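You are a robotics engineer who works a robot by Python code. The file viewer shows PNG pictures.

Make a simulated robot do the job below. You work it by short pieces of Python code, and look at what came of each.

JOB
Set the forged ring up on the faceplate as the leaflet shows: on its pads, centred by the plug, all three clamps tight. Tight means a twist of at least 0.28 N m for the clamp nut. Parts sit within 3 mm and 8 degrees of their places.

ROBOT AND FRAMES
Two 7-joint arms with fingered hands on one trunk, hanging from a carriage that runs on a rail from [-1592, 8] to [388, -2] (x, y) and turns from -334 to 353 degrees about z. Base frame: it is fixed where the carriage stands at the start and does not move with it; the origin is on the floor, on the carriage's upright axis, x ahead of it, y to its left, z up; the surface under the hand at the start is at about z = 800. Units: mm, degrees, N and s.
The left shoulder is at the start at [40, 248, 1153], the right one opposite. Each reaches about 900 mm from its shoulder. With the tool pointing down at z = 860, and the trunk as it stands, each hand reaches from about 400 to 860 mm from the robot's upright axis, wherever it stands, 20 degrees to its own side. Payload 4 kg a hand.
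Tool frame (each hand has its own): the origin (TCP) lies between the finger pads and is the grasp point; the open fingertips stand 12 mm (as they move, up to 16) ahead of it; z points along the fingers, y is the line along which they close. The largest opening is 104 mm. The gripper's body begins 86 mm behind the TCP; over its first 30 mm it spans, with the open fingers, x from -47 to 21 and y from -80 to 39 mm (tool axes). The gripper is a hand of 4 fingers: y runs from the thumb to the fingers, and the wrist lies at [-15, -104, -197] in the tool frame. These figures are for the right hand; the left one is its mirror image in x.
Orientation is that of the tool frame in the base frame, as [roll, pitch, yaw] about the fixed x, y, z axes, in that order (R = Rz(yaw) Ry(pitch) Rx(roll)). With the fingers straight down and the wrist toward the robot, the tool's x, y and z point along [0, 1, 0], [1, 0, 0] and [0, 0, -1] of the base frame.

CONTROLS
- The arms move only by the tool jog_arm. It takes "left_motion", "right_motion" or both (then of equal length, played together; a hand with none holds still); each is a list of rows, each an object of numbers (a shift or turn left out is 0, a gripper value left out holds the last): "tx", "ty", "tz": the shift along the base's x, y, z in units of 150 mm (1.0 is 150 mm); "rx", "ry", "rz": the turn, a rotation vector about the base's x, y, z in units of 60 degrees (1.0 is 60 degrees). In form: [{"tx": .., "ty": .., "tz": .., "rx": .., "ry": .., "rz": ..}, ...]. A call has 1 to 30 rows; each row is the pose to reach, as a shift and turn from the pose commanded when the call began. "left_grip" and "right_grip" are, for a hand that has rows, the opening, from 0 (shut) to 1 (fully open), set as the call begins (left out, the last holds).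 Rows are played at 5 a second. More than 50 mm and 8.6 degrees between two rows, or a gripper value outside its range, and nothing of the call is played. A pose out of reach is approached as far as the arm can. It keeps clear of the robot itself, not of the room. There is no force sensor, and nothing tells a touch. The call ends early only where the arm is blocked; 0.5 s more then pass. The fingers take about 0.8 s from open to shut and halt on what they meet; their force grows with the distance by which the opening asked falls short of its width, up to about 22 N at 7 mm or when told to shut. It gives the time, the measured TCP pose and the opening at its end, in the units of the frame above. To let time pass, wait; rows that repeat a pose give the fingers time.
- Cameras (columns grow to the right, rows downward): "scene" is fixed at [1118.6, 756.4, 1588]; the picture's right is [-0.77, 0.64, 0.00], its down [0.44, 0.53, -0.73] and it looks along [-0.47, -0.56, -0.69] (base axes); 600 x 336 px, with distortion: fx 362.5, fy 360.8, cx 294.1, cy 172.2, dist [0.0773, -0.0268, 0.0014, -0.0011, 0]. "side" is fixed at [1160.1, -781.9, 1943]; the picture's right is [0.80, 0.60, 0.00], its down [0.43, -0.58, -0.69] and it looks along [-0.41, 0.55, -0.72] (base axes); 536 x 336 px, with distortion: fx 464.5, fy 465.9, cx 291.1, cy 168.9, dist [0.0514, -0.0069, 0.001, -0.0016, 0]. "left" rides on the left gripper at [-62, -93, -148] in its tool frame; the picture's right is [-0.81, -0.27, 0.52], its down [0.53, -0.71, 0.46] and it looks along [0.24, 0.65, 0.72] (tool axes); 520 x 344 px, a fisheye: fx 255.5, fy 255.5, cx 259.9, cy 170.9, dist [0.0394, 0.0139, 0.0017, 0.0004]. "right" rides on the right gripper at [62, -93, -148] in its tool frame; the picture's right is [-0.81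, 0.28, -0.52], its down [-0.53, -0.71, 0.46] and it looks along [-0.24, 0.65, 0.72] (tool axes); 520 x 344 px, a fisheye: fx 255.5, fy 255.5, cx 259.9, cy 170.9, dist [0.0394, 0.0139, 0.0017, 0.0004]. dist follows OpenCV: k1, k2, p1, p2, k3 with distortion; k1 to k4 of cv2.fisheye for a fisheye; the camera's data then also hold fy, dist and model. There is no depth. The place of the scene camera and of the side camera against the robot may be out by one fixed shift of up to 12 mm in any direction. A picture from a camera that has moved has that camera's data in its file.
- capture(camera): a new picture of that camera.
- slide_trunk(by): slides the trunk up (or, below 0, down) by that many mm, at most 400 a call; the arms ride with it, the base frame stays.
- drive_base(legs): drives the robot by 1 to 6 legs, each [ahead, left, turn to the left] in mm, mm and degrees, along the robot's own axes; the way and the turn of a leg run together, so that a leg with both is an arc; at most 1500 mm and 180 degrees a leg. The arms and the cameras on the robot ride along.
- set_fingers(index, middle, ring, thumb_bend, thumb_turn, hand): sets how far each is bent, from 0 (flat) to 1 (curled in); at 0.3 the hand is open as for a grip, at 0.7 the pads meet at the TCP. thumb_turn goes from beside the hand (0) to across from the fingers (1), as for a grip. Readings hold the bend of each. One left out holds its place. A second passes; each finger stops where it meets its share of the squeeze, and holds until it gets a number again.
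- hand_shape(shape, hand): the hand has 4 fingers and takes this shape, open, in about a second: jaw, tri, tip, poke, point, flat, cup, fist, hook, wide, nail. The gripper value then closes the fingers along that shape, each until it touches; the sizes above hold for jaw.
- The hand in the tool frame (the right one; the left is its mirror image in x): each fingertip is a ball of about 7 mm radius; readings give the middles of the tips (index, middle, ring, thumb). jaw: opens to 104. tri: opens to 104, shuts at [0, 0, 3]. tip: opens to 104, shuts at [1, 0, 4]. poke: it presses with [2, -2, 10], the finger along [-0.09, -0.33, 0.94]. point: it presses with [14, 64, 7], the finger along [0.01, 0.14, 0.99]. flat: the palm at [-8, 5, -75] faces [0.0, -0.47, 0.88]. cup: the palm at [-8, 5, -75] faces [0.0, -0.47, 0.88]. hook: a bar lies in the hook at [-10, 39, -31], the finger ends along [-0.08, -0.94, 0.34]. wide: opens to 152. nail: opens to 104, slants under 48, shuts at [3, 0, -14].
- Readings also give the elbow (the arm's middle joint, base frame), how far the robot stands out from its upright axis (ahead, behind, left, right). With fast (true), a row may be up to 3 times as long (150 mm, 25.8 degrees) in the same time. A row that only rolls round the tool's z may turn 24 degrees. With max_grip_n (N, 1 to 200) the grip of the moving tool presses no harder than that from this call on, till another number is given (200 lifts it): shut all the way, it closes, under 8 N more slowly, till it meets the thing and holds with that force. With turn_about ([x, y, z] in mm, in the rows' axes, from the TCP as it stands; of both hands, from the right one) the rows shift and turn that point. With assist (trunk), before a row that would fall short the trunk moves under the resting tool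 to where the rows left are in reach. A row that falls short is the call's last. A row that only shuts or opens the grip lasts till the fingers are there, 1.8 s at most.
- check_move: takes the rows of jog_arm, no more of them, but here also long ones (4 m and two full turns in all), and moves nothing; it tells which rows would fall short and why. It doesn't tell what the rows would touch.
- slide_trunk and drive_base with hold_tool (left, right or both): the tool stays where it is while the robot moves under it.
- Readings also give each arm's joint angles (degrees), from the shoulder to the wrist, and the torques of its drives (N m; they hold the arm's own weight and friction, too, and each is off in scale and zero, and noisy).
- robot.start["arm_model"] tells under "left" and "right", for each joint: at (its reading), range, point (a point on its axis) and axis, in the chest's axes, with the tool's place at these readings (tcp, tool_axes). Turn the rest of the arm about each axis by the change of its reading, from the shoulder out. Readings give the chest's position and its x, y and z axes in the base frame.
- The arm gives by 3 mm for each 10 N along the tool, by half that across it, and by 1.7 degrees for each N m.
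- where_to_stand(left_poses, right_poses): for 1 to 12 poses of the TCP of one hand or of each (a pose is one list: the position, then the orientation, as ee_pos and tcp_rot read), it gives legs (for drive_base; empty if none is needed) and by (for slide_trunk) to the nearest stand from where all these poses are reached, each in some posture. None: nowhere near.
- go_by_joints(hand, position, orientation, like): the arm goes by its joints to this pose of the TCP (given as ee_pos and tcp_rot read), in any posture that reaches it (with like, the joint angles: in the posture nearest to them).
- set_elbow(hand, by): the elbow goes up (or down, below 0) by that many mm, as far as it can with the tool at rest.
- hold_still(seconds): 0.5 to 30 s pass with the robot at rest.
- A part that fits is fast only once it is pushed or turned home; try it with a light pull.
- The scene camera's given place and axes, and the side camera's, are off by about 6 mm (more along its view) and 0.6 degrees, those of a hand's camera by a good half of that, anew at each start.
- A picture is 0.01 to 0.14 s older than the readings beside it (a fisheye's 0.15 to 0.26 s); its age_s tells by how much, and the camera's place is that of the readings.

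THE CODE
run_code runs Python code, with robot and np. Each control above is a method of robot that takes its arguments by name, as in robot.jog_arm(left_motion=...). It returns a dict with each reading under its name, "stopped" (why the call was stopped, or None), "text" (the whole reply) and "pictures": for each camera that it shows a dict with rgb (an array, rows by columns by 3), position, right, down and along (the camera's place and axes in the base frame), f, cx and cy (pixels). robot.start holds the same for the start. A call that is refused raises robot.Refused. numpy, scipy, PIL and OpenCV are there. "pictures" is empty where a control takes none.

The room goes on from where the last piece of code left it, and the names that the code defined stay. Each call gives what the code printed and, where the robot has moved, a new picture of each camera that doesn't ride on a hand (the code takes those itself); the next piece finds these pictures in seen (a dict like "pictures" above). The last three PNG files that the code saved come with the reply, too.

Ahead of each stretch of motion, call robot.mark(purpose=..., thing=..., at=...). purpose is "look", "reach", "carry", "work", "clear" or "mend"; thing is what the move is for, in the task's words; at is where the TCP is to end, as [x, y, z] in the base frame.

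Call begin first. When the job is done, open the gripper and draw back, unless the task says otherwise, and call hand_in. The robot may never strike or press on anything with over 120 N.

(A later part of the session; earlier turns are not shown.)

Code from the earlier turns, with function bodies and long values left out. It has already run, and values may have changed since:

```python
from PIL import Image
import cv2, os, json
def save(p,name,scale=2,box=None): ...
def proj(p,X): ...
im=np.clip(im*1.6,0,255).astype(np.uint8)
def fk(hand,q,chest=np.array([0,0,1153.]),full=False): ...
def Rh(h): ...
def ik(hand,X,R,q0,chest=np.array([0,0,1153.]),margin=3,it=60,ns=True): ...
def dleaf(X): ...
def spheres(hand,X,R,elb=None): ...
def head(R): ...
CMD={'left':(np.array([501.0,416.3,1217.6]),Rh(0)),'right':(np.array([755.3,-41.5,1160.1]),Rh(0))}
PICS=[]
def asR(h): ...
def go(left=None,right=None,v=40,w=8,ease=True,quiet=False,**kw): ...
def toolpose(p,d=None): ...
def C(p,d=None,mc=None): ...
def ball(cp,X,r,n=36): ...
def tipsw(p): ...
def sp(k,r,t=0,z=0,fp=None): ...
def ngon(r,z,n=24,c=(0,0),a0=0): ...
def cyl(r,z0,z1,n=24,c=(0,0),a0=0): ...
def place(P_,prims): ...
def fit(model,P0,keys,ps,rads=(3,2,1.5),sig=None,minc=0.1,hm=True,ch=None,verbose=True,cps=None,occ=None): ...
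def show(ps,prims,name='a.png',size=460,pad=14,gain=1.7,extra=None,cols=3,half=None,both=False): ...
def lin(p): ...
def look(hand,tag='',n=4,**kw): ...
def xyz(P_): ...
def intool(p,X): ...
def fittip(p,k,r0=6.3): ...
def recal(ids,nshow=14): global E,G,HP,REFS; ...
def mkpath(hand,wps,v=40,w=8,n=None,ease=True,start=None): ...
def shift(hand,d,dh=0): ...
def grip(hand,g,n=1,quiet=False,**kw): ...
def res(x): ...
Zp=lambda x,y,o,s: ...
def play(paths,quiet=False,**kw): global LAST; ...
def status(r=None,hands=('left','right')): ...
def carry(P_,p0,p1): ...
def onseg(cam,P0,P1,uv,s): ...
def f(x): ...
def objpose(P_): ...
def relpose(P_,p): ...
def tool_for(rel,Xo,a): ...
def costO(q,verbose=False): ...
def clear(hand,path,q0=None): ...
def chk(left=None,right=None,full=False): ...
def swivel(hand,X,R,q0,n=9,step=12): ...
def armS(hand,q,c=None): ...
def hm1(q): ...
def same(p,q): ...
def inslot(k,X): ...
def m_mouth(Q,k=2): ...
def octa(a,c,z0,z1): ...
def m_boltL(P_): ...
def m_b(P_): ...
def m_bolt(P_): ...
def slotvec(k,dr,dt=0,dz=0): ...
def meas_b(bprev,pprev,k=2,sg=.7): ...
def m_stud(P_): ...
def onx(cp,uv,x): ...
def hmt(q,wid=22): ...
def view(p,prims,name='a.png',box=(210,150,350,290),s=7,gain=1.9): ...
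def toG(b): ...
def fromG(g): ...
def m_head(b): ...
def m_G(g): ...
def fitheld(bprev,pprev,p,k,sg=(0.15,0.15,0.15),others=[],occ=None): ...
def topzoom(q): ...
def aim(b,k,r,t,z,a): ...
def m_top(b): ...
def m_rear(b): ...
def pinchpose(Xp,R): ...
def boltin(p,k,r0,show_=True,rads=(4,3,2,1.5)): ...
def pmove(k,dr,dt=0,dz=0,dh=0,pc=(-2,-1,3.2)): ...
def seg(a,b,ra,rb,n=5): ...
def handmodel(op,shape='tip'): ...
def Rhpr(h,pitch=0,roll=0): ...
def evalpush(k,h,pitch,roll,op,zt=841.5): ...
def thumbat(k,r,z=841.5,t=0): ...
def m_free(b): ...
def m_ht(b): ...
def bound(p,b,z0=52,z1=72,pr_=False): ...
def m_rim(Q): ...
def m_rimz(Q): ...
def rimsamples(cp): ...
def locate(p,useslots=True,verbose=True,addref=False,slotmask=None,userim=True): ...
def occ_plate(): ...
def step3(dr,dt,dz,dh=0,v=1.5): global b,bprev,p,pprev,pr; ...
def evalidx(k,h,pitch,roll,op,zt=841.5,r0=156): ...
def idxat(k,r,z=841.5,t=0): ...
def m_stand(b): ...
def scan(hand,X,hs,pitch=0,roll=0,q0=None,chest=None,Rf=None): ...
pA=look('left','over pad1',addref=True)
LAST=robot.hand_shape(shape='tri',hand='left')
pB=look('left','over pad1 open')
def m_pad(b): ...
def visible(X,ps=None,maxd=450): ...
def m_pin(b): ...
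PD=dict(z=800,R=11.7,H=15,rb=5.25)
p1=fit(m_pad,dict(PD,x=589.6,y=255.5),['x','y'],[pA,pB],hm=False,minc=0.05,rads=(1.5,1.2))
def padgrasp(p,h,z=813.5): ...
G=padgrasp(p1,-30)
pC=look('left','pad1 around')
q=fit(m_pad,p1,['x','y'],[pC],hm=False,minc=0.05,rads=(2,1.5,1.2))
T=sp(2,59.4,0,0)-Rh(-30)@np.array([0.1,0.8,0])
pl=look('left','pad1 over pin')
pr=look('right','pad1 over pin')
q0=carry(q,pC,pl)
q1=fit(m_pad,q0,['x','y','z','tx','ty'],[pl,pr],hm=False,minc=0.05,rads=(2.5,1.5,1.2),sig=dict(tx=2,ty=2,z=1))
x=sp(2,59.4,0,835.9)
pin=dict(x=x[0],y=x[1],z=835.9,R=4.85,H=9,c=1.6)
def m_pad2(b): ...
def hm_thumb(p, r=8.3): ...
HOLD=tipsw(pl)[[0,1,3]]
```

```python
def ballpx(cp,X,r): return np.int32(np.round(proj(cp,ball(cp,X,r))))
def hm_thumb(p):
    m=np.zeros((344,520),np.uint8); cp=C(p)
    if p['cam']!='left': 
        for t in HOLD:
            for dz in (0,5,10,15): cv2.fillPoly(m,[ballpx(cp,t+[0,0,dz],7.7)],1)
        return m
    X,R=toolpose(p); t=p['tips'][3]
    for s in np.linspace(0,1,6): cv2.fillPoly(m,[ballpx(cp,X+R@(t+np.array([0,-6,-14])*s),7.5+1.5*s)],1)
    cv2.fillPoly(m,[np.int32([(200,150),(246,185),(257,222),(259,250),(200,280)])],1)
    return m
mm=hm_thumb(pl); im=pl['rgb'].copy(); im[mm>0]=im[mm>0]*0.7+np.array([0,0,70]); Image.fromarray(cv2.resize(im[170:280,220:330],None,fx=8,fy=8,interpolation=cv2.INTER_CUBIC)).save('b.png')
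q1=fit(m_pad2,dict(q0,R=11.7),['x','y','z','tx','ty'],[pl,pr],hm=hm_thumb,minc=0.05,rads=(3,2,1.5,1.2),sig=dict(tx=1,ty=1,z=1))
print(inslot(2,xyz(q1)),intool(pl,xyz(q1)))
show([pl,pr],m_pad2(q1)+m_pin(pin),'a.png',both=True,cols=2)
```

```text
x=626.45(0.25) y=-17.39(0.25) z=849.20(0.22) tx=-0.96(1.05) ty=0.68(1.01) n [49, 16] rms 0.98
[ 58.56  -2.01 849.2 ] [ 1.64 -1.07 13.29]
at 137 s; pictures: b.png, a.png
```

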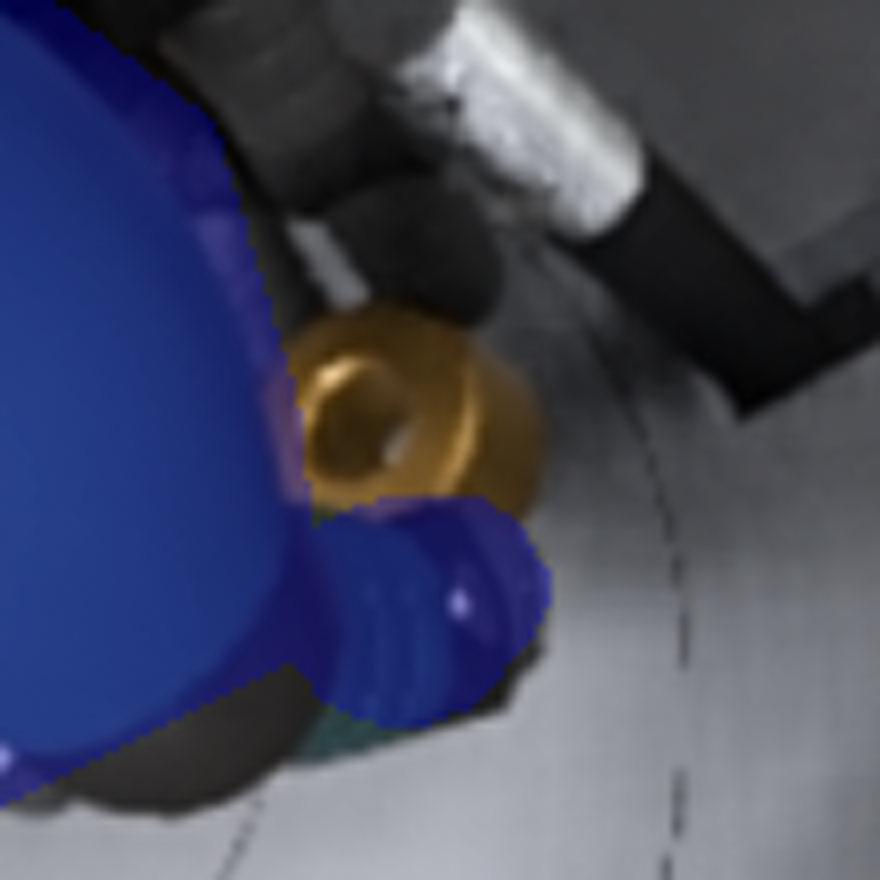

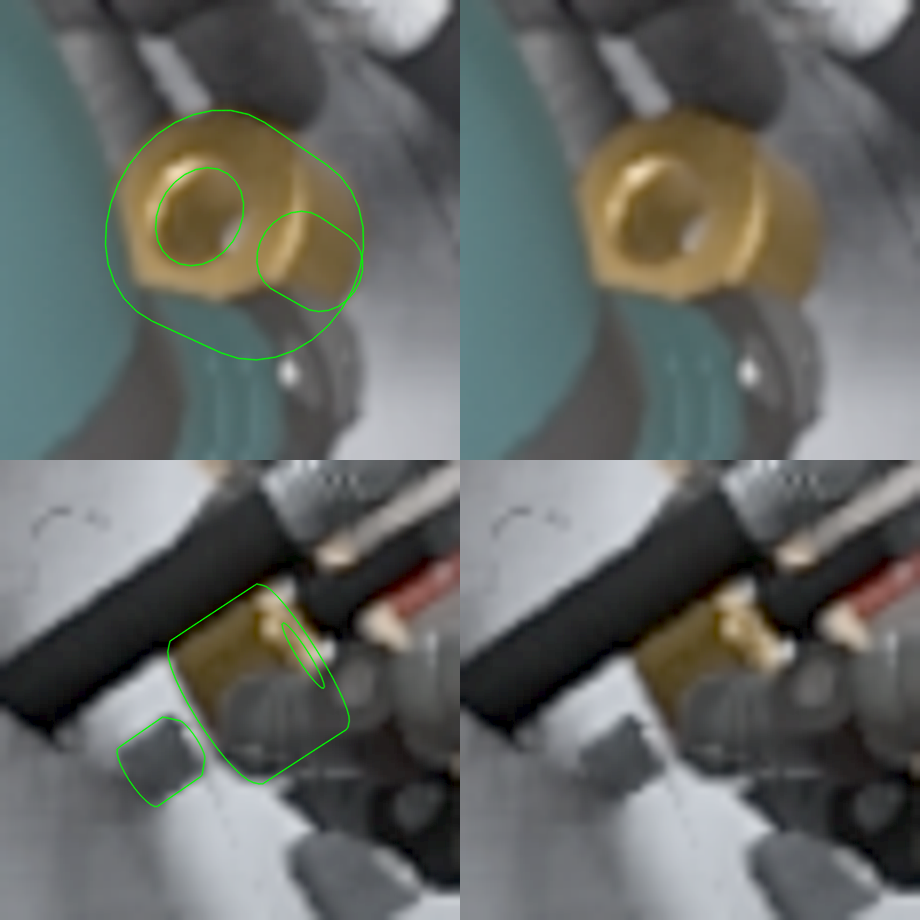

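```python
d=slotvec(2,0.9,1.9,0); X=CMD['left'][0]
go(left=[(X+d+[0,0,-2],-30,3),(X+d+[0,0,-13.3],-30,3.5)],v=3)
pl2=look('left','pad1 down'); pr2=look('right','pad1 down'); HOLD=tipsw(pl2)[[0,1,3]]
q2=fit(m_pad2,carry(q1,pl,pl2),['x','y','z','tx','ty'],[pl2,pr2],hm=hm_thumb,minc=0.05,rads=(3,2,1.5,1.2),sig=dict(tx=1,ty=1,z=1))
print(inslot(2,xyz(q2)),intool(pl2,xyz(q2)))
show([pl2,pr2],m_pad2(q2)+m_pin(pin),'a.png',both=True,cols=2)
```

```text
t 138.6 left [627.4 -21.5 850.7] h -30.0 open 17.3 err [-0.81 -0.94  1.  ] [-0.17  0.1   0.  ] 
     q [52.5, 26.8, -80.5, 99.4, 29.4, -60.2, 48.5] elb [403.8, 366.0, 1081.9] chest [121.0, -0.9, 1261.2] 
     tips [[-9.4, 12.4, 3.9], [8.7, 14.6, 4.0], [25.0, -3.7, -65.6], [0.5, -17.4, 3.2]] turn [180.0, -90.0]
pic 95 tex 107 edges 67 rms 0.65 tool [627.79 -20.63 849.82] -cmd [-0.42 -0.07  0.12] sd [0.05 0.06 0.09] rot [-0.21  0.22  0.07]
pic 96 tex 28 edges 169 rms 0.67 tool [ 734.1  -138.11  896.12] -cmd [-0.9  -0.11  0.12] sd [0.15 0.13 0.06] rot [-0.04 -0.16  0.22]
x=627.93(0.25) y=-18.35(0.26) z=836.44(0.25) tx=-1.05(1.08) ty=-0.06(1.00) n [42, 15] rms 0.88
[ 58.64  -0.26 836.44] [ 2.11 -1.   13.37]
at 139 s; pictures: scene, side, a.png
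```

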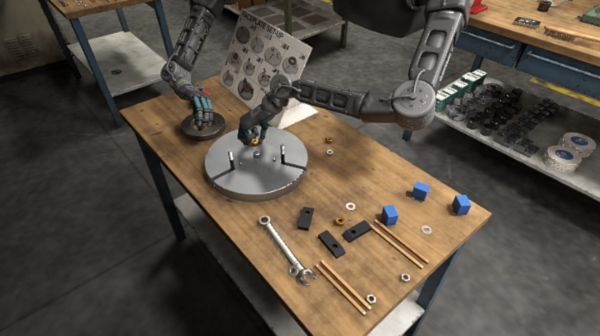

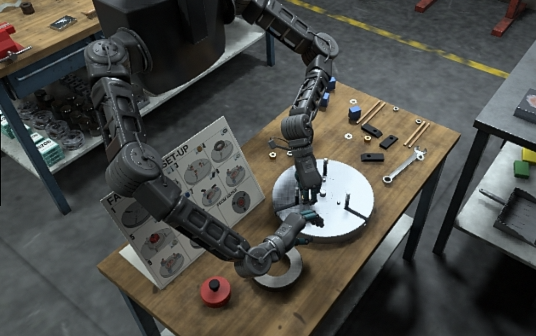

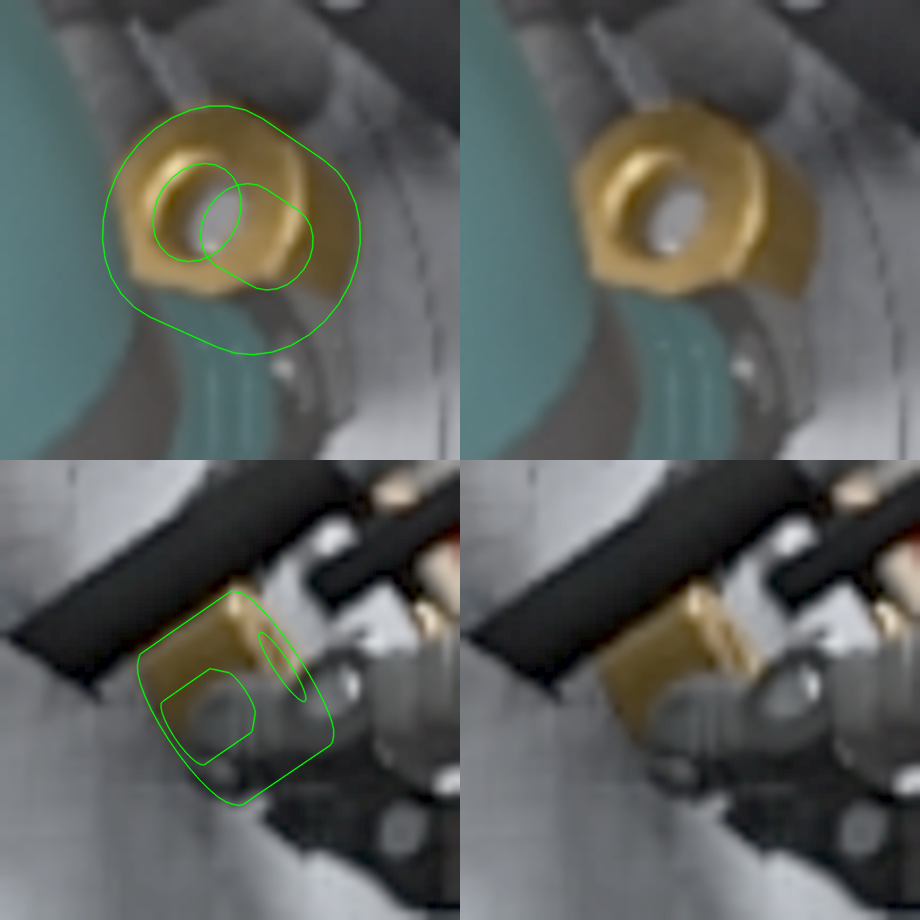

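```python
p2=fit(m_pad2,dict(PD,x=625.7,y=367.5),['x','y'],[pA,pB],hm=False,minc=0.05,rads=(1.5,1.2))
X=CMD['left'][0]; G=padgrasp(p2,10)
def padplace(k,h,z,rel=(2.0,-1.0)): return (sp(k,59.2,0,z)-Rh(h)@np.array([rel[0],rel[1],0]),Rh(h))
wp=[(X+[0,0,10],-30,8),(X+[3,5,80],-30,35),((630,130,938),-15),(G[0]+[0,-25,90],5),(G[0]+[0,0,30],10)]
wp2=[G,(G[0]+[0,0,30],10),((680,200,930),45),padplace(0,78,932),padplace(0,78,849)]
print(chk(left=[w[:2] for w in wp+wp2]))
q=np.array(LAST['left_joint angles']); c=np.array(LAST['chest position'])
for w in wp+wp2:
    q,ok=ik('left',np.array(w[0],float),asR(w[1]),q,c); print(ok,q.round(),fk('left',q,c,True)[3][3].round())
```

```text
x=625.69(0.10) y=367.61(0.10) n [57, 60] rms 0.68
every row is in reach
True [ 53.  27. -80. 100.  30. -62.  48.] [ 406.  368. 1083.]
True [ 58.  29. -76. 106.  37. -68.  47.] [ 419.  377. 1110.]
True [ 54.  50. -71. 118.  37. -69.  54.] [ 355.  476. 1134.]
True [ 46.  75. -68. 117.  38. -54.  61.] [ 248.  554. 1192.]
True [ 41.  73. -70. 110.  30. -50.  69.] [ 250.  549. 1174.]
True [ 38.  70. -70. 107.  27. -48.  70.] [ 254.  543. 1160.]
True [ 40.  73. -69. 110.  30. -50.  68.] [ 249.  548. 1173.]
True [  52.   37.  -65.  103.   25. -103.   97.] [ 387.  421. 1103.]
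True [  76.   -0.  -91.   57.   53. -109.  134.] [ 476.  214. 1185.]
True [  70.   -5.  -95.   46.   50. -100.  134.] [ 461.  188. 1149.]
at 139 s; pictures: scene, side
```

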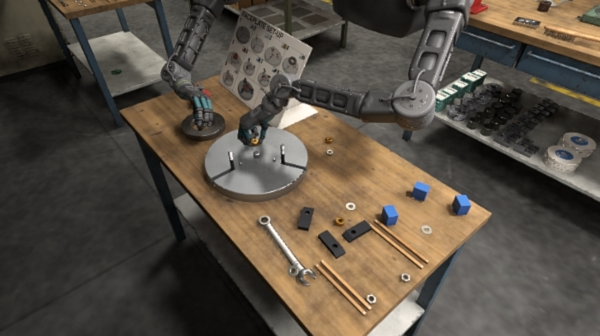

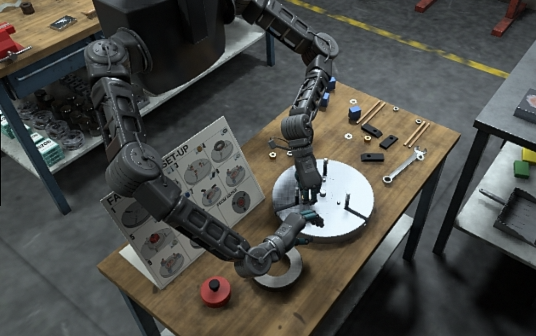

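```python
robot.mark(purpose='clear',thing='first brass pad',at=[float(v) for v in wp[1][0]])
grip('left',0.42,quiet=True)
go(left=wp[:2],ease=False,quiet=True)
robot.mark(purpose='reach',thing='second brass pad',at=[float(v) for v in G[0]])
go(left=wp[2:],v=42)
pA2=look('left','over pad2',addref=True); pr=look('right','pad1 placed')
p2=fit(m_pad2,p2,['x','y'],[pA2],hm=False,minc=0.05,rads=(2,1.5,1.2))
x=sp(2,59.2,0,835.9); q=fit(m_pad2,dict(PD,x=x[0],y=x[1],z=835.9),['x','y','z','H'],[pr],hm=False,minc=0.05,rads=(2,1.5,1.2),sig=dict(x=.5,y=.5))
show([pr],m_pad2(q),'a.png',both=True); save(pA2,'l.png')
```

```text
t 144.2 left [624.8 367.8 844.8] h 9.9 open 44.0 err [-0.12  0.43  1.3 ] [-0.08 -0.12 -0.1 ] 
     q [42.8, 73.1, -72.1, 110.6, 30.2, -49.4, 69.2] elb [250.5, 549.7, 1175.8] chest [120.3, -0.6, 1259.9] 
     tips [[-8.8, 28.7, 3.5], [8.7, 29.2, 4.4], [24.9, -7.1, -54.9], [0.4, -29.0, 3.0]] turn [30.0, -130.0]
pic 97 tex 113 edges 8 rms 0.70 tool [624.47 366.42 845.79] -cmd [-0.45 -0.95  2.29] sd [0.05 0.08 0.07] rot [-0.02 -0.15 -0.31]
pic 98 tex 31 edges 188 rms 0.63 tool [ 734.27 -138.04  896.09] -cmd [-0.73 -0.04  0.09] sd [0.13 0.11 0.06] rot [-0.03 -0.14  0.26]
x=625.66(0.11) y=367.50(0.13) n [57] rms 0.86
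x=627.75(0.16) y=-18.76(0.74) z=836.14(0.27) H=14.76(0.23) n [60] rms 0.71
at 144 s; pictures: scene, side, a.png, l.png
```

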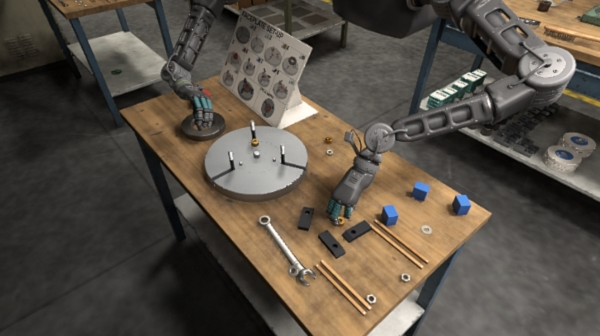

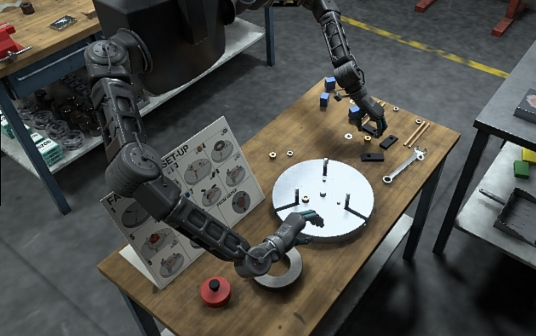

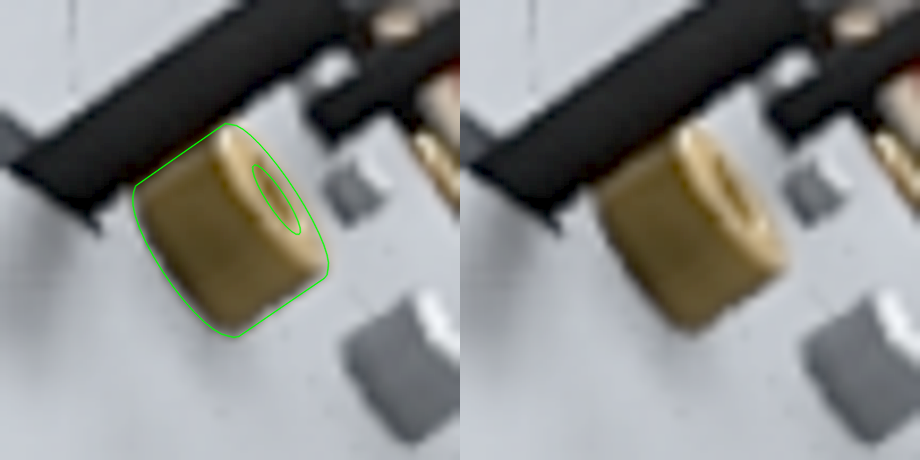

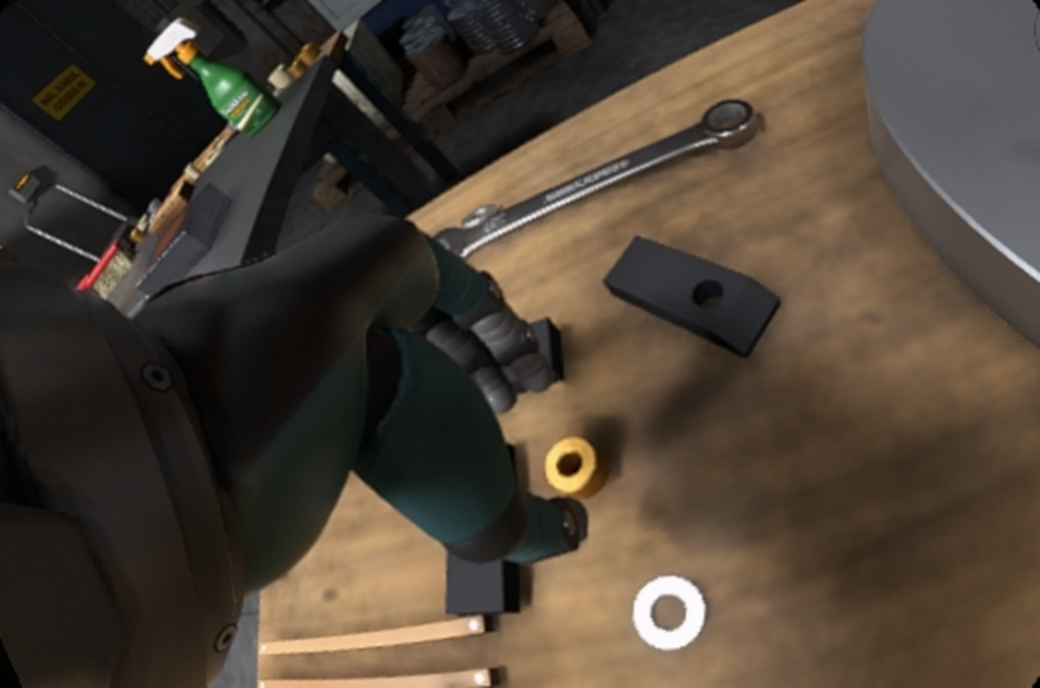

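```python
G=padgrasp(p2,10)
go(left=[(*G,12)],quiet=True)
grip('left',0,max_grip_n=6)
robot.mark(purpose='carry',thing='second brass pad onto its pin',at=[float(v) for v in padplace(0,78,849)[0]])
go(left=[(G[0]+[0,0,25],10,18),((670,230,915),40),((705,90,935),70),padplace(0,78,925),(*padplace(0,78,863),22)],v=42)
def padcheck(k,pl,pr,rel=(2.0,-1.0,13.3),name='a.png'):
    global HOLD
    HOLD=tipsw(pl)[[0,1,3]]; X,R=toolpose(pl); x=X+R@np.array(rel)
    q=fit(m_pad2,dict(PD,x=x[0],y=x[1],z=x[2],tx=0,ty=0),['x','y','z','tx','ty'],[pl,pr],hm=hm_thumb,minc=0.05,rads=(3,2,1.5,1.2),sig=dict(tx=1,ty=1,z=1))
    print('pad',inslot(k,xyz(q)),'in tool',intool(pl,xyz(q)))
    x=sp(k,59.3,0,835.9); pin=dict(x=x[0],y=x[1],z=835.9,R=4.85,H=9,c=1.6)
    show([pl,pr],m_pad2(q)+m_pin(pin),name,both=True,cols=2); return q
pl=look('left','pad2 over pin'); pr=look('right','pad2 over pin')
q=padcheck(0,pl,pr)
```

```text
t 147.5 left [625.3 367.3 814. ] h 9.9 open 17.3 err [0.41 0.04 0.5 ] [ 0.02 -0.1  -0.1 ] 
     q [40.4, 70.5, -72.7, 107.2, 26.5, -47.3, 71.1] elb [255.8, 544.8, 1161.7] chest [120.2, -0.7, 1259.9] 
     tips [[-9.0, 13.2, 3.5], [9.4, 14.6, 3.8], [25.2, -6.6, -57.3], [0.4, -18.8, 2.9]] turn [30.0, -130.0]
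t 151.4 left [718.9  31.6 863. ] h 77.7 open 16.5 err [-0.18 -0.83  0.  ] [-0.12 -0.08 -0.3 ] 
     q [67.2, -3.9, -86.9, 48.9, 42.2, -103.6, 131.4] elb [458.8, 193.0, 1140.3] chest [121.4, -1.3, 1262.9] 
     tips [[-9.4, 12.0, 4.1], [9.4, 14.6, 3.8], [24.7, -4.5, -65.4], [0.4, -18.8, 2.9]] turn [120.0, -20.0]
pic 99 tex 40 edges 91 rms 0.52 tool [718.95  32.22 863.13] -cmd [-0.13 -0.21  0.13] sd [0.09 0.08 0.13] rot [-0.18 -0.15 -0.29]
pic 100 tex 28 edges 183 rms 0.63 tool [ 734.18 -138.12  896.01] -cmd [-0.82 -0.12  0.01] sd [0.15 0.13 0.06] rot [-0.03 -0.14  0.23]
x=717.18(0.19) y=31.13(0.25) z=849.20(0.24) tx=-0.98(1.13) ty=-0.92(0.96) n [47, 20] rms 0.91
pad [ 59.47  -0.73 849.2 ] in tool [ 1.54 -1.4  13.92]
at 151 s; pictures: scene, side, a.png
```

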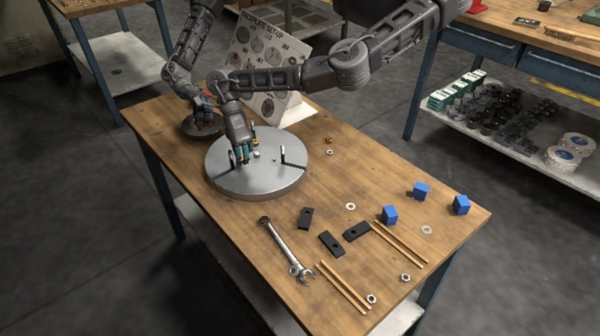

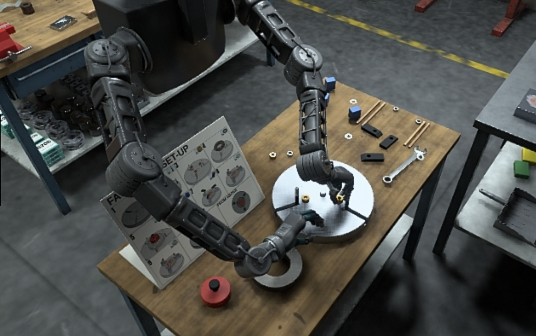

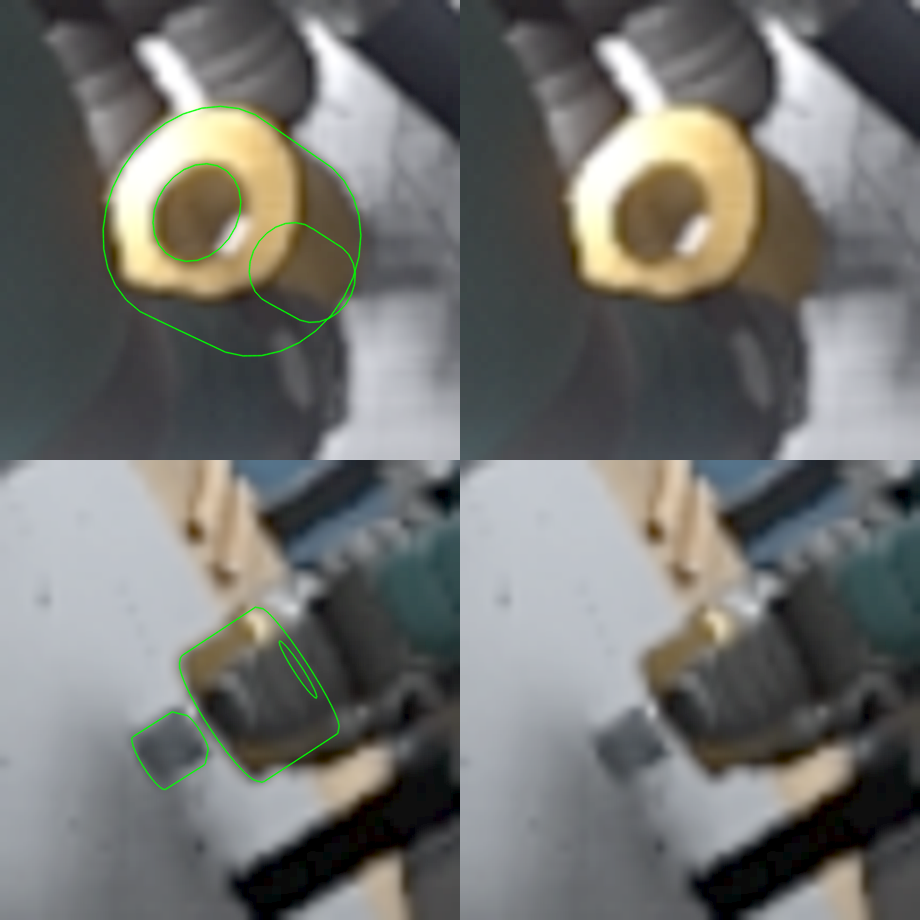

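```python
d=slotvec(0,0,0.6,0); X=CMD['left'][0]
go(left=[(X+d+[0,0,-2],78,3),(X+d+[0,0,-13.3],78,4)],v=3)
pl=look('left','pad2 down'); pr=look('right','pad2 down'); q=padcheck(0,pl,pr,rel=(1.6,-1.3,13.8))
X=CMD['left'][0]; p3=fit(m_pad2,dict(PD,x=405,y=96),['x','y'],[PICS[i] for i in (13,25,50,57)],hm=False,minc=0.05,rads=(1.5,1.2))
G=padgrasp(p3,-100)
wp=[(X+[0,0,10],78,8),(X+[-3,0,80],78,35),((640,110,940),10),((500,130,915),-70),(G[0]+[0,0,30],-100)]
wp2=[G,(G[0]+[0,0,30],-100),((500,90,915),-110),padplace(1,-120,932),padplace(1,-120,849)]
print(chk(left=[w[:2] for w in wp+wp2]))
def trace(hand,wps,v=40,w=8,c=None,every=3):
    q=np.array(LAST[hand+'_joint angles']); c=np.array(LAST['chest position']) if c is None else c
    for i,(X,R) in enumerate(mkpath(hand,wps,v,w,ease=False)):
        q,ok=ik(hand,X,R,q,c,ns=False); S,r=armS(hand,q,c); P_,rr=spheres(hand,X,R)
        if i%every==0 or not ok: print(i,ok,X.round(),'h %.0f'%head(R),q.round(),'elb',fk(hand,q,c,True)[3][3].round(),'leaf arm %.0f hand %.0f'%((dleaf(S)-r).min(),(dleaf(P_)-rr).min()))
trace('left',wp+wp2)
```

```text
t 153.1 left [718.3  31.8 849.6] h 77.7 open 16.3 err [-0.78 -1.23 -0.1 ] [-0.12 -0.08 -0.3 ] 
     q [66.2, -4.7, -87.2, 46.9, 41.5, -102.1, 131.3] elb [454.6, 191.0, 1137.6] chest [121.4, -1.5, 1262.9] 
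     tips [[-9.4, 12.0, 4.1], [9.4, 14.6, 3.8], [24.7, -4.5, -65.4], [0.4, -18.8, 2.9]] turn [120.0, -20.0]
pic 101 tex 32 edges 88 rms 0.55 tool [718.6   33.33 850.16] -cmd [-0.49  0.3   0.46] sd [0.09 0.09 0.15] rot [-0.15 -0.18 -0.28]
pic 102 tex 31 edges 182 rms 0.63 tool [ 734.43 -138.18  896.16] -cmd [-0.57 -0.18  0.16] sd [0.15 0.14 0.06] rot [-0.03 -0.14  0.23]
x=716.70(0.19) y=31.91(0.26) z=836.46(0.25) tx=0.60(1.12) ty=-1.24(0.94) n [45, 21] rms 0.92
pad [ 58.98   0.04 836.46] in tool [ 1.6  -1.77 13.69]
x=405.05(0.07) y=96.19(0.07) n [67, 58, 56, 58] rms 0.91
every row is in reach
0 True [719.  33. 858.] h 78 [  67.   -4.  -87.   48.   42. -103.  131.] elb [ 457.  193. 1137.] leaf arm 195 hand 221
3 True [710.  39. 931.] h 73 [  72.    4.  -85.   65.   44. -111.  130.] elb [ 471.  237. 1163.] leaf arm 228 hand 243
6 True [684.  66. 934.] h 49 [  73.   18.  -89.   89.   41. -104.  118.] elb [ 465.  318. 1168.] leaf arm 214 hand 199
9 True [658.  92. 938.] h 26 [ 75.  32. -93. 106.  38. -92. 103.] elb [ 443.  391. 1183.] leaf arm 200 hand 185
12 True [626. 112. 938.] h 2 [ 76.  44. -96. 118.  36. -76.  86.] elb [ 407.  451. 1198.] leaf arm 213 hand 173
15 True [585. 118. 930.] h -21 [  77.   54. -100.  125.   38.  -59.   66.] elb [ 371.  490. 1209.] leaf arm 231 hand 164
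18 True [544. 124. 923.] h -45 [  80.   61. -105.  128.   48.  -43.   38.] elb [ 342.  515. 1224.] leaf arm 256 hand 190
21 True [503. 130. 916.] h -68 [  86.   64. -113.  128.   72.  -34.   -0.] elb [ 329.  526. 1239.] leaf arm 276 hand 157
24 True [431. 106. 863.] h -92 [  82.   58. -119.  128.   81.  -30.  -28.] elb [ 351.  508. 1221.] leaf arm 238 hand 112
27 True [418.  96. 853.] h -101 [  82.   54. -120.  126.   88.  -32.  -40.] elb [ 368.  494. 1218.] leaf arm 224 hand 99
30 True [515.  89. 917.] h -111 [  87.   48. -110.  111.  115.  -48.  -65.] elb [ 400.  467. 1239.] leaf arm 276 hand 116
33 True [626.  84. 927.] h -120 [  84.   33. -103.   81.  126.  -65.  -85.] elb [ 447.  400. 1227.] leaf arm 352 hand 182
at 153 s; pictures: scene, side, a.png
```

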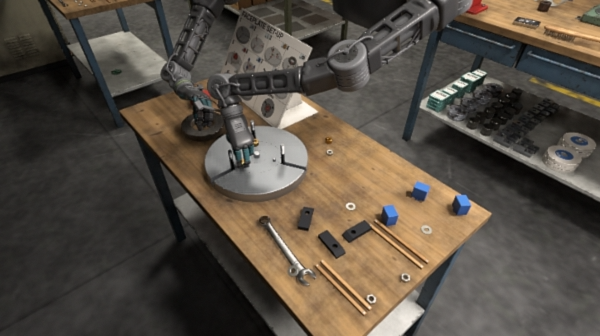

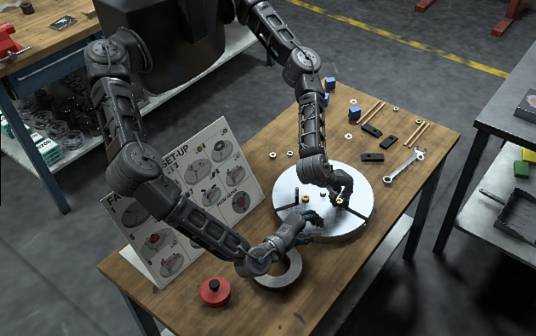

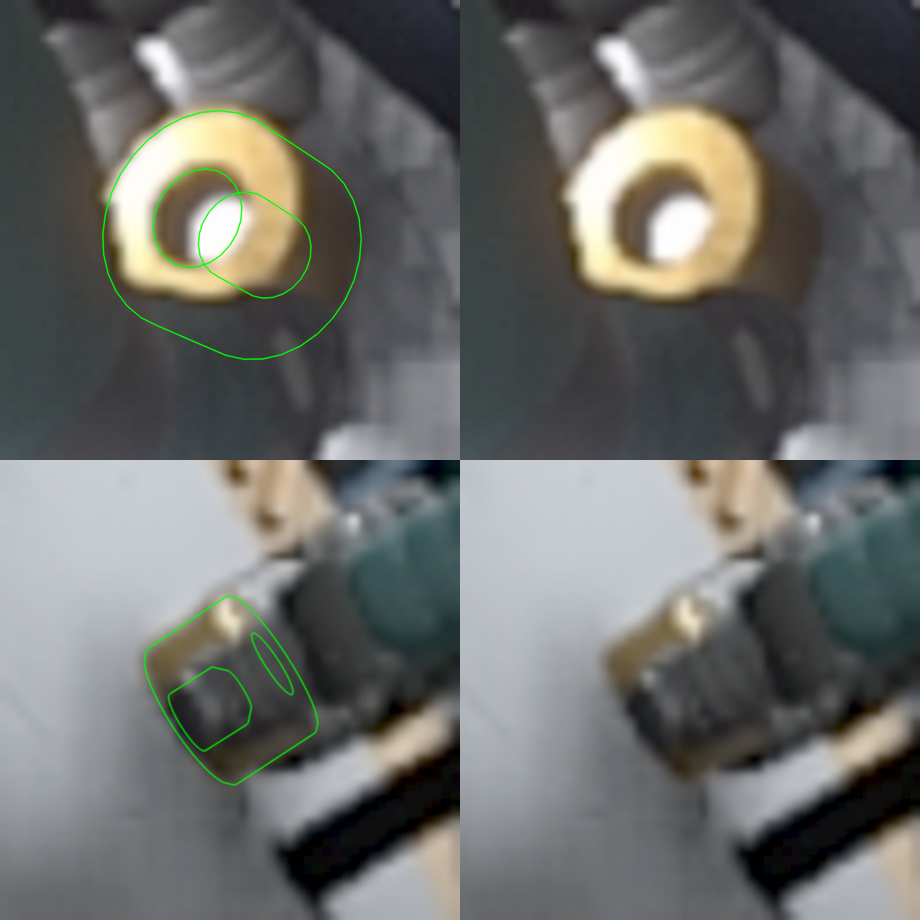

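```python
wp=[(X+[0,0,10],78,8),(X+[-3,0,82],78,35),((640,110,945),10),((510,125,928),-68),(G[0]+[0,0,30],-100)]
robot.mark(purpose='clear',thing='second brass pad',at=[float(v) for v in wp[1][0]])
grip('left',0.42,quiet=True)
go(left=wp[:2],ease=False,quiet=True)
robot.mark(purpose='reach',thing='third brass pad',at=[float(v) for v in G[0]])
go(left=wp[2:],v=42,w=8.4)
pA3=look('left','over pad3',addref=True)
p3=fit(m_pad2,p3,['x','y'],[pA3],hm=False,minc=0.05,rads=(2,1.5,1.2))
show([pA3],m_pad2(p3),'a.png',both=True); save(pA3,'l.png')
```

```text
t 160.9 left [404.4  97.1 844. ] h -99.9 open 43.0 err [-0.69  0.1   0.5 ] [-0.23 -0.16  0.1 ] 
     q [84.5, 53.4, -125.8, 127.3, 82.9, -27.4, -34.5] elb [368.5, 492.7, 1221.0] chest [120.4, -0.5, 1261.4] 
     tips [[-8.8, 28.6, 3.8], [8.6, 28.9, 3.3], [25.2, -6.9, -56.0], [0.1, -30.4, 3.0]] turn [220.0, -130.0]
pic 103 tex 86 edges 1 rms 0.61 tool [404.51  97.39 844.48] -cmd [-0.58  0.39  0.98] sd [0.05 0.07 0.12] rot [-0.19 -0.14  0.26]
x=404.80(0.11) y=96.18(0.12) n [56] rms 0.88
at 161 s; pictures: scene, side, a.png, l.png
```

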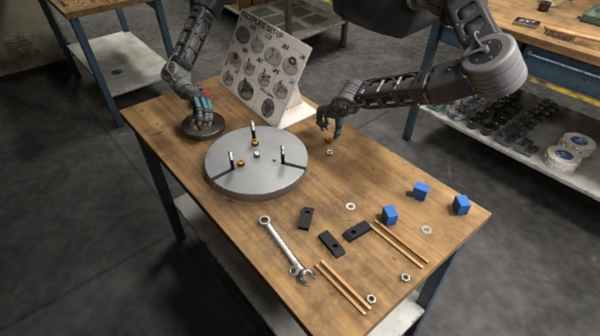

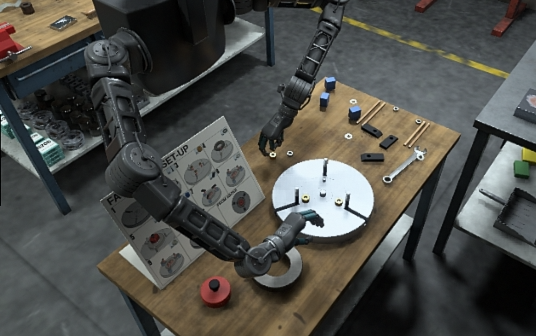

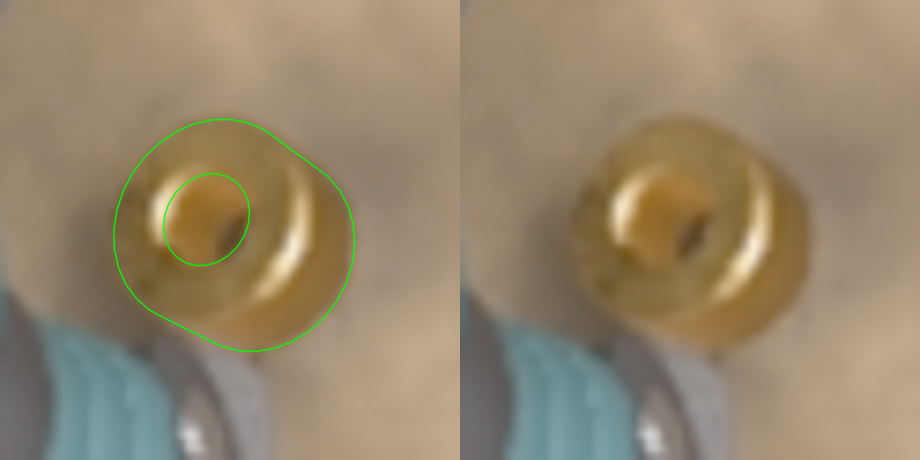

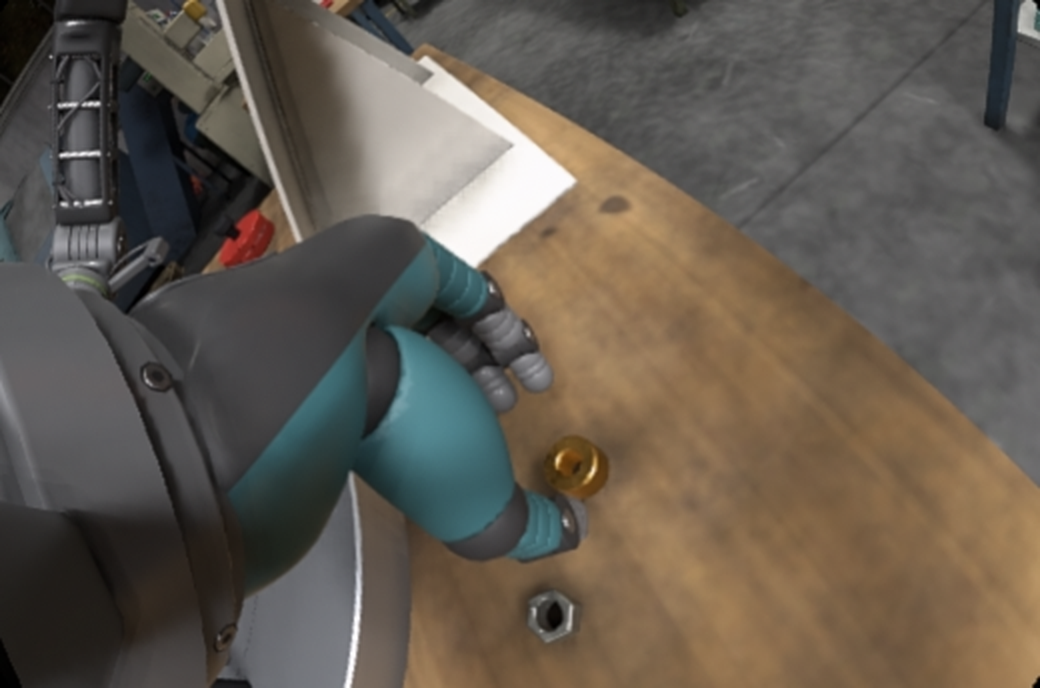

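```python
G=padgrasp(p3,-100)
go(left=[(*G,12)],quiet=True)
grip('left',0,max_grip_n=6)
rel=(1.7,-1.3)
robot.mark(purpose='carry',thing='third brass pad onto its pin',at=[float(v) for v in padplace(1,-125,849,rel)[0]])
go(left=[(G[0]+[0,0,25],-100,18),((490,85,905),-110),((590,78,935),-122),padplace(1,-125,925,rel),(*padplace(1,-125,863,rel),22)],v=42)
pl=look('left','pad3 over pin'); pr=look('right','pad3 over pin')
q=padcheck(1,pl,pr,rel=(1.7,-1.3,13.6))
```

```text
t 164.3 left [405.2  96.3 813.3] h -99.8 open 14.8 err [ 0.36 -0.69 -0.2 ] [-0.13 -0.18  0.2 ] 
     q [77.3, 52.4, -122.7, 123.0, 80.5, -26.7, -36.2] elb [369.8, 489.1, 1196.3] chest [119.3, -0.5, 1262.2] 
     tips [[-9.2, 12.7, 5.1], [7.7, 16.1, 3.9], [24.4, -6.9, -57.5], [-0.1, -17.5, 2.2]] turn [210.0, -180.0]
t 167.4 left [624.1  83.9 861.8] h -124.8 open 16.1 err [-2.13  0.42 -1.2 ] [-0.06 -0.08  0.2 ] 
     q [77.3, 29.0, -102.7, 73.4, 124.3, -66.2, -93.9] elb [453.2, 378.9, 1187.6] chest [119.7, 0.3, 1260.5] 
     tips [[-8.8, 12.0, 3.6], [9.0, 15.0, 4.3], [25.0, -3.7, -65.3], [-0.1, -17.5, 2.2]] turn [100.0, -50.0]
pic 104 tex 176 edges 96 rms 0.55 tool [624.4   83.61 862.15] -cmd [-1.83  0.13 -0.85] sd [0.04 0.07 0.09] rot [-0.02  0.09  0.12]
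pic 105 tex 31 edges 177 rms 0.66 tool [ 734.22 -138.09  896.06] -cmd [-0.78 -0.09  0.06] sd [0.14 0.13 0.06] rot [-0.02 -0.13  0.22]
x=626.13(0.26) y=83.55(0.34) z=848.69(0.25) tx=1.28(1.10) ty=-0.87(1.11) n [41, 16] rms 0.92
pad [ 60.29   1.96 848.69] in tool [ 1.47 -0.96 13.46]
at 167 s; pictures: scene, side, a.png
```

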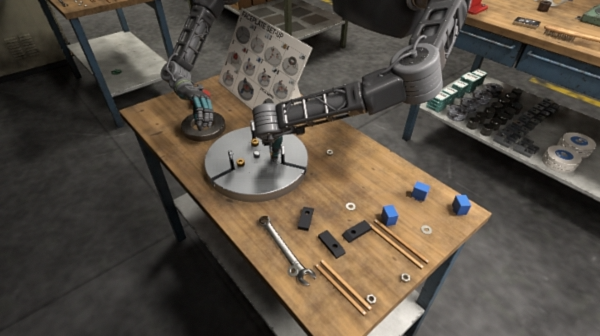

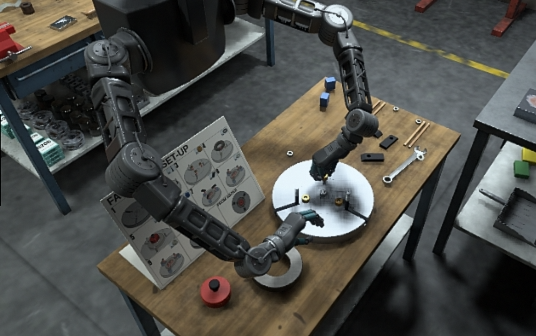

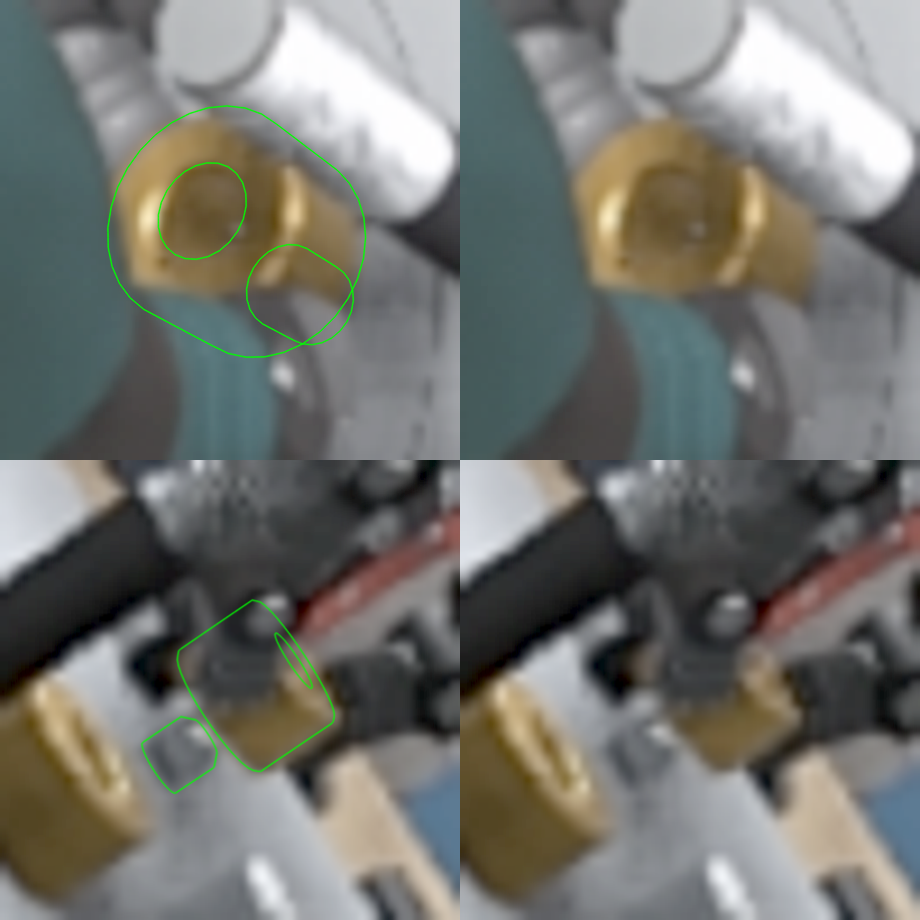

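```python
d=np.array([1.7,0,0]); X=CMD['left'][0]
go(left=[(X+d+[0,0,-1.5],-125,3),(X+d+[0,0,-13.0],-125,4)],v=3)
pl=look('left','pad3 down'); pr=look('right','pad3 down'); q=padcheck(1,pl,pr,rel=(1.7,-1.3,13.6))
```

```text
t 169.1 left [627.3  83.1 850.7] h -124.8 open 16.5 err [-0.63 -0.38  0.7 ] [-0.14 -0.02  0.2 ] 
     q [75.8, 27.9, -102.4, 71.1, 124.0, -66.2, -95.3] elb [450.1, 371.4, 1181.8] chest [119.4, 0.2, 1260.5] 
     tips [[-8.8, 12.0, 3.6], [9.0, 15.0, 4.3], [25.0, -3.7, -65.3], [-0.1, -17.5, 2.2]] turn [100.0, -50.0]
pic 106 tex 179 edges 97 rms 0.55 tool [626.41  83.77 849.6 ] -cmd [-1.52  0.29 -0.4 ] sd [0.05 0.07 0.09] rot [-0.01  0.18  0.13]
pic 107 tex 32 edges 170 rms 0.65 tool [ 733.67 -137.94  895.84] -cmd [-1.33  0.06 -0.16] sd [0.13 0.13 0.06] rot [-0.02 -0.12  0.2 ]
x=628.43(0.21) y=83.31(0.30) z=836.28(0.22) tx=-0.61(0.98) ty=0.55(1.02) n [41, 15] rms 0.83
pad [ 58.94   0.08 836.28] in tool [ 1.96 -0.8  13.31]
at 169 s; pictures: scene, side, a.png
```

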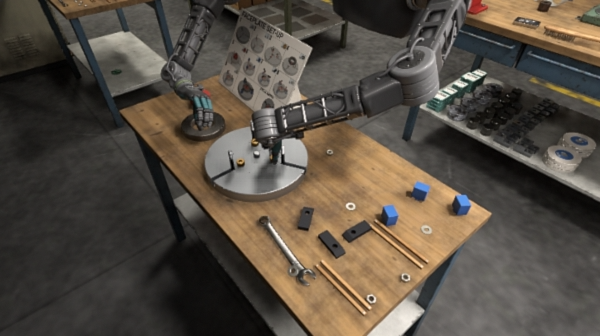

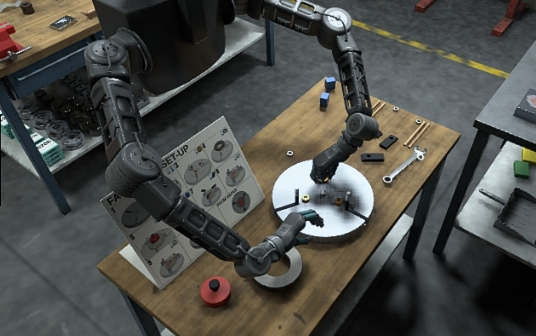

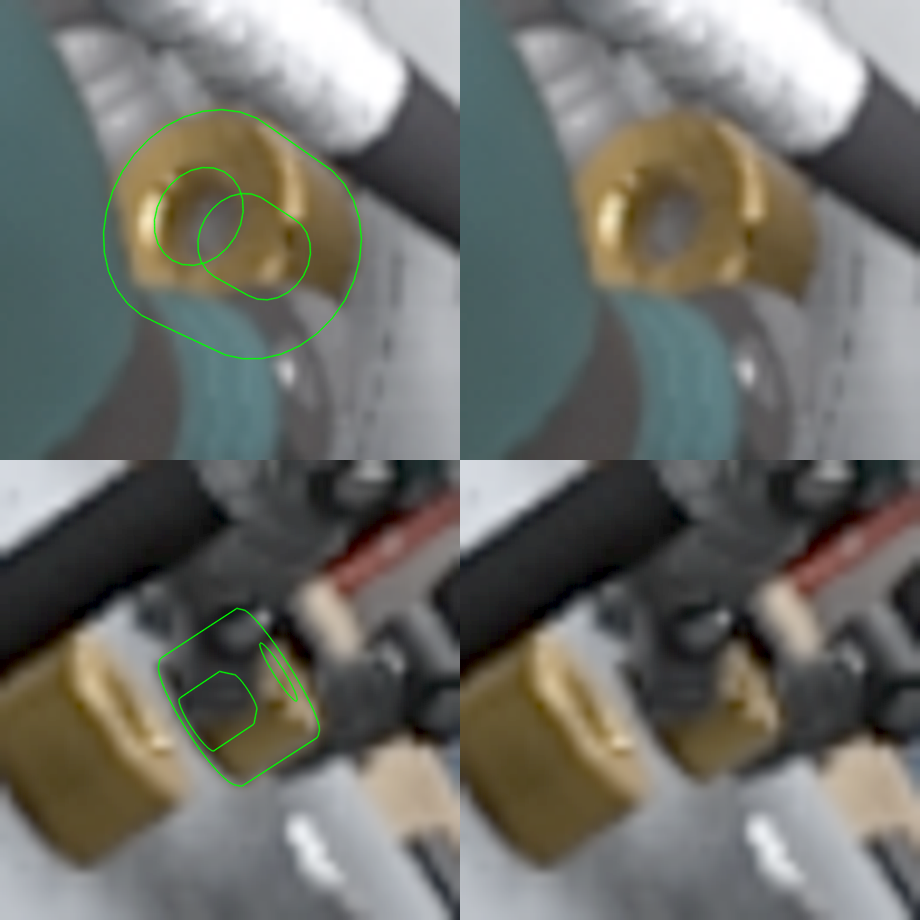

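```python
print(visible((683,-260,826),maxd=520)); print(visible((609,-403,830),maxd=620))
def m_ring(b): 
    c=b.get('c',1.5)
    return place(b,[(np.r_[ngon(b['R']-c,0,72),cyl(b['R'],c,b['H']-c,72),ngon(b['R']-c,b['H'],72)],'hull'),(ngon(b['rb'],b['H']-0.5,48),'loop')])
save(pl,'l.png'); save(pr,'r.png')
```

```text
[(1, 'r', 486), (9, 'r', 367), (11, 'r', 284), (27, 'l', 293), (29, 'l', 270), (65, 'l', 480), (66, 'l', 517), (84, 'l', 376), (86, 'l', 376), (88, 'l', 375), (93, 'l', 341), (95, 'l', 333)]
[(9, 'r', 449), (65, 'l', 592)]
at 169 s; pictures: l.png, r.png
```

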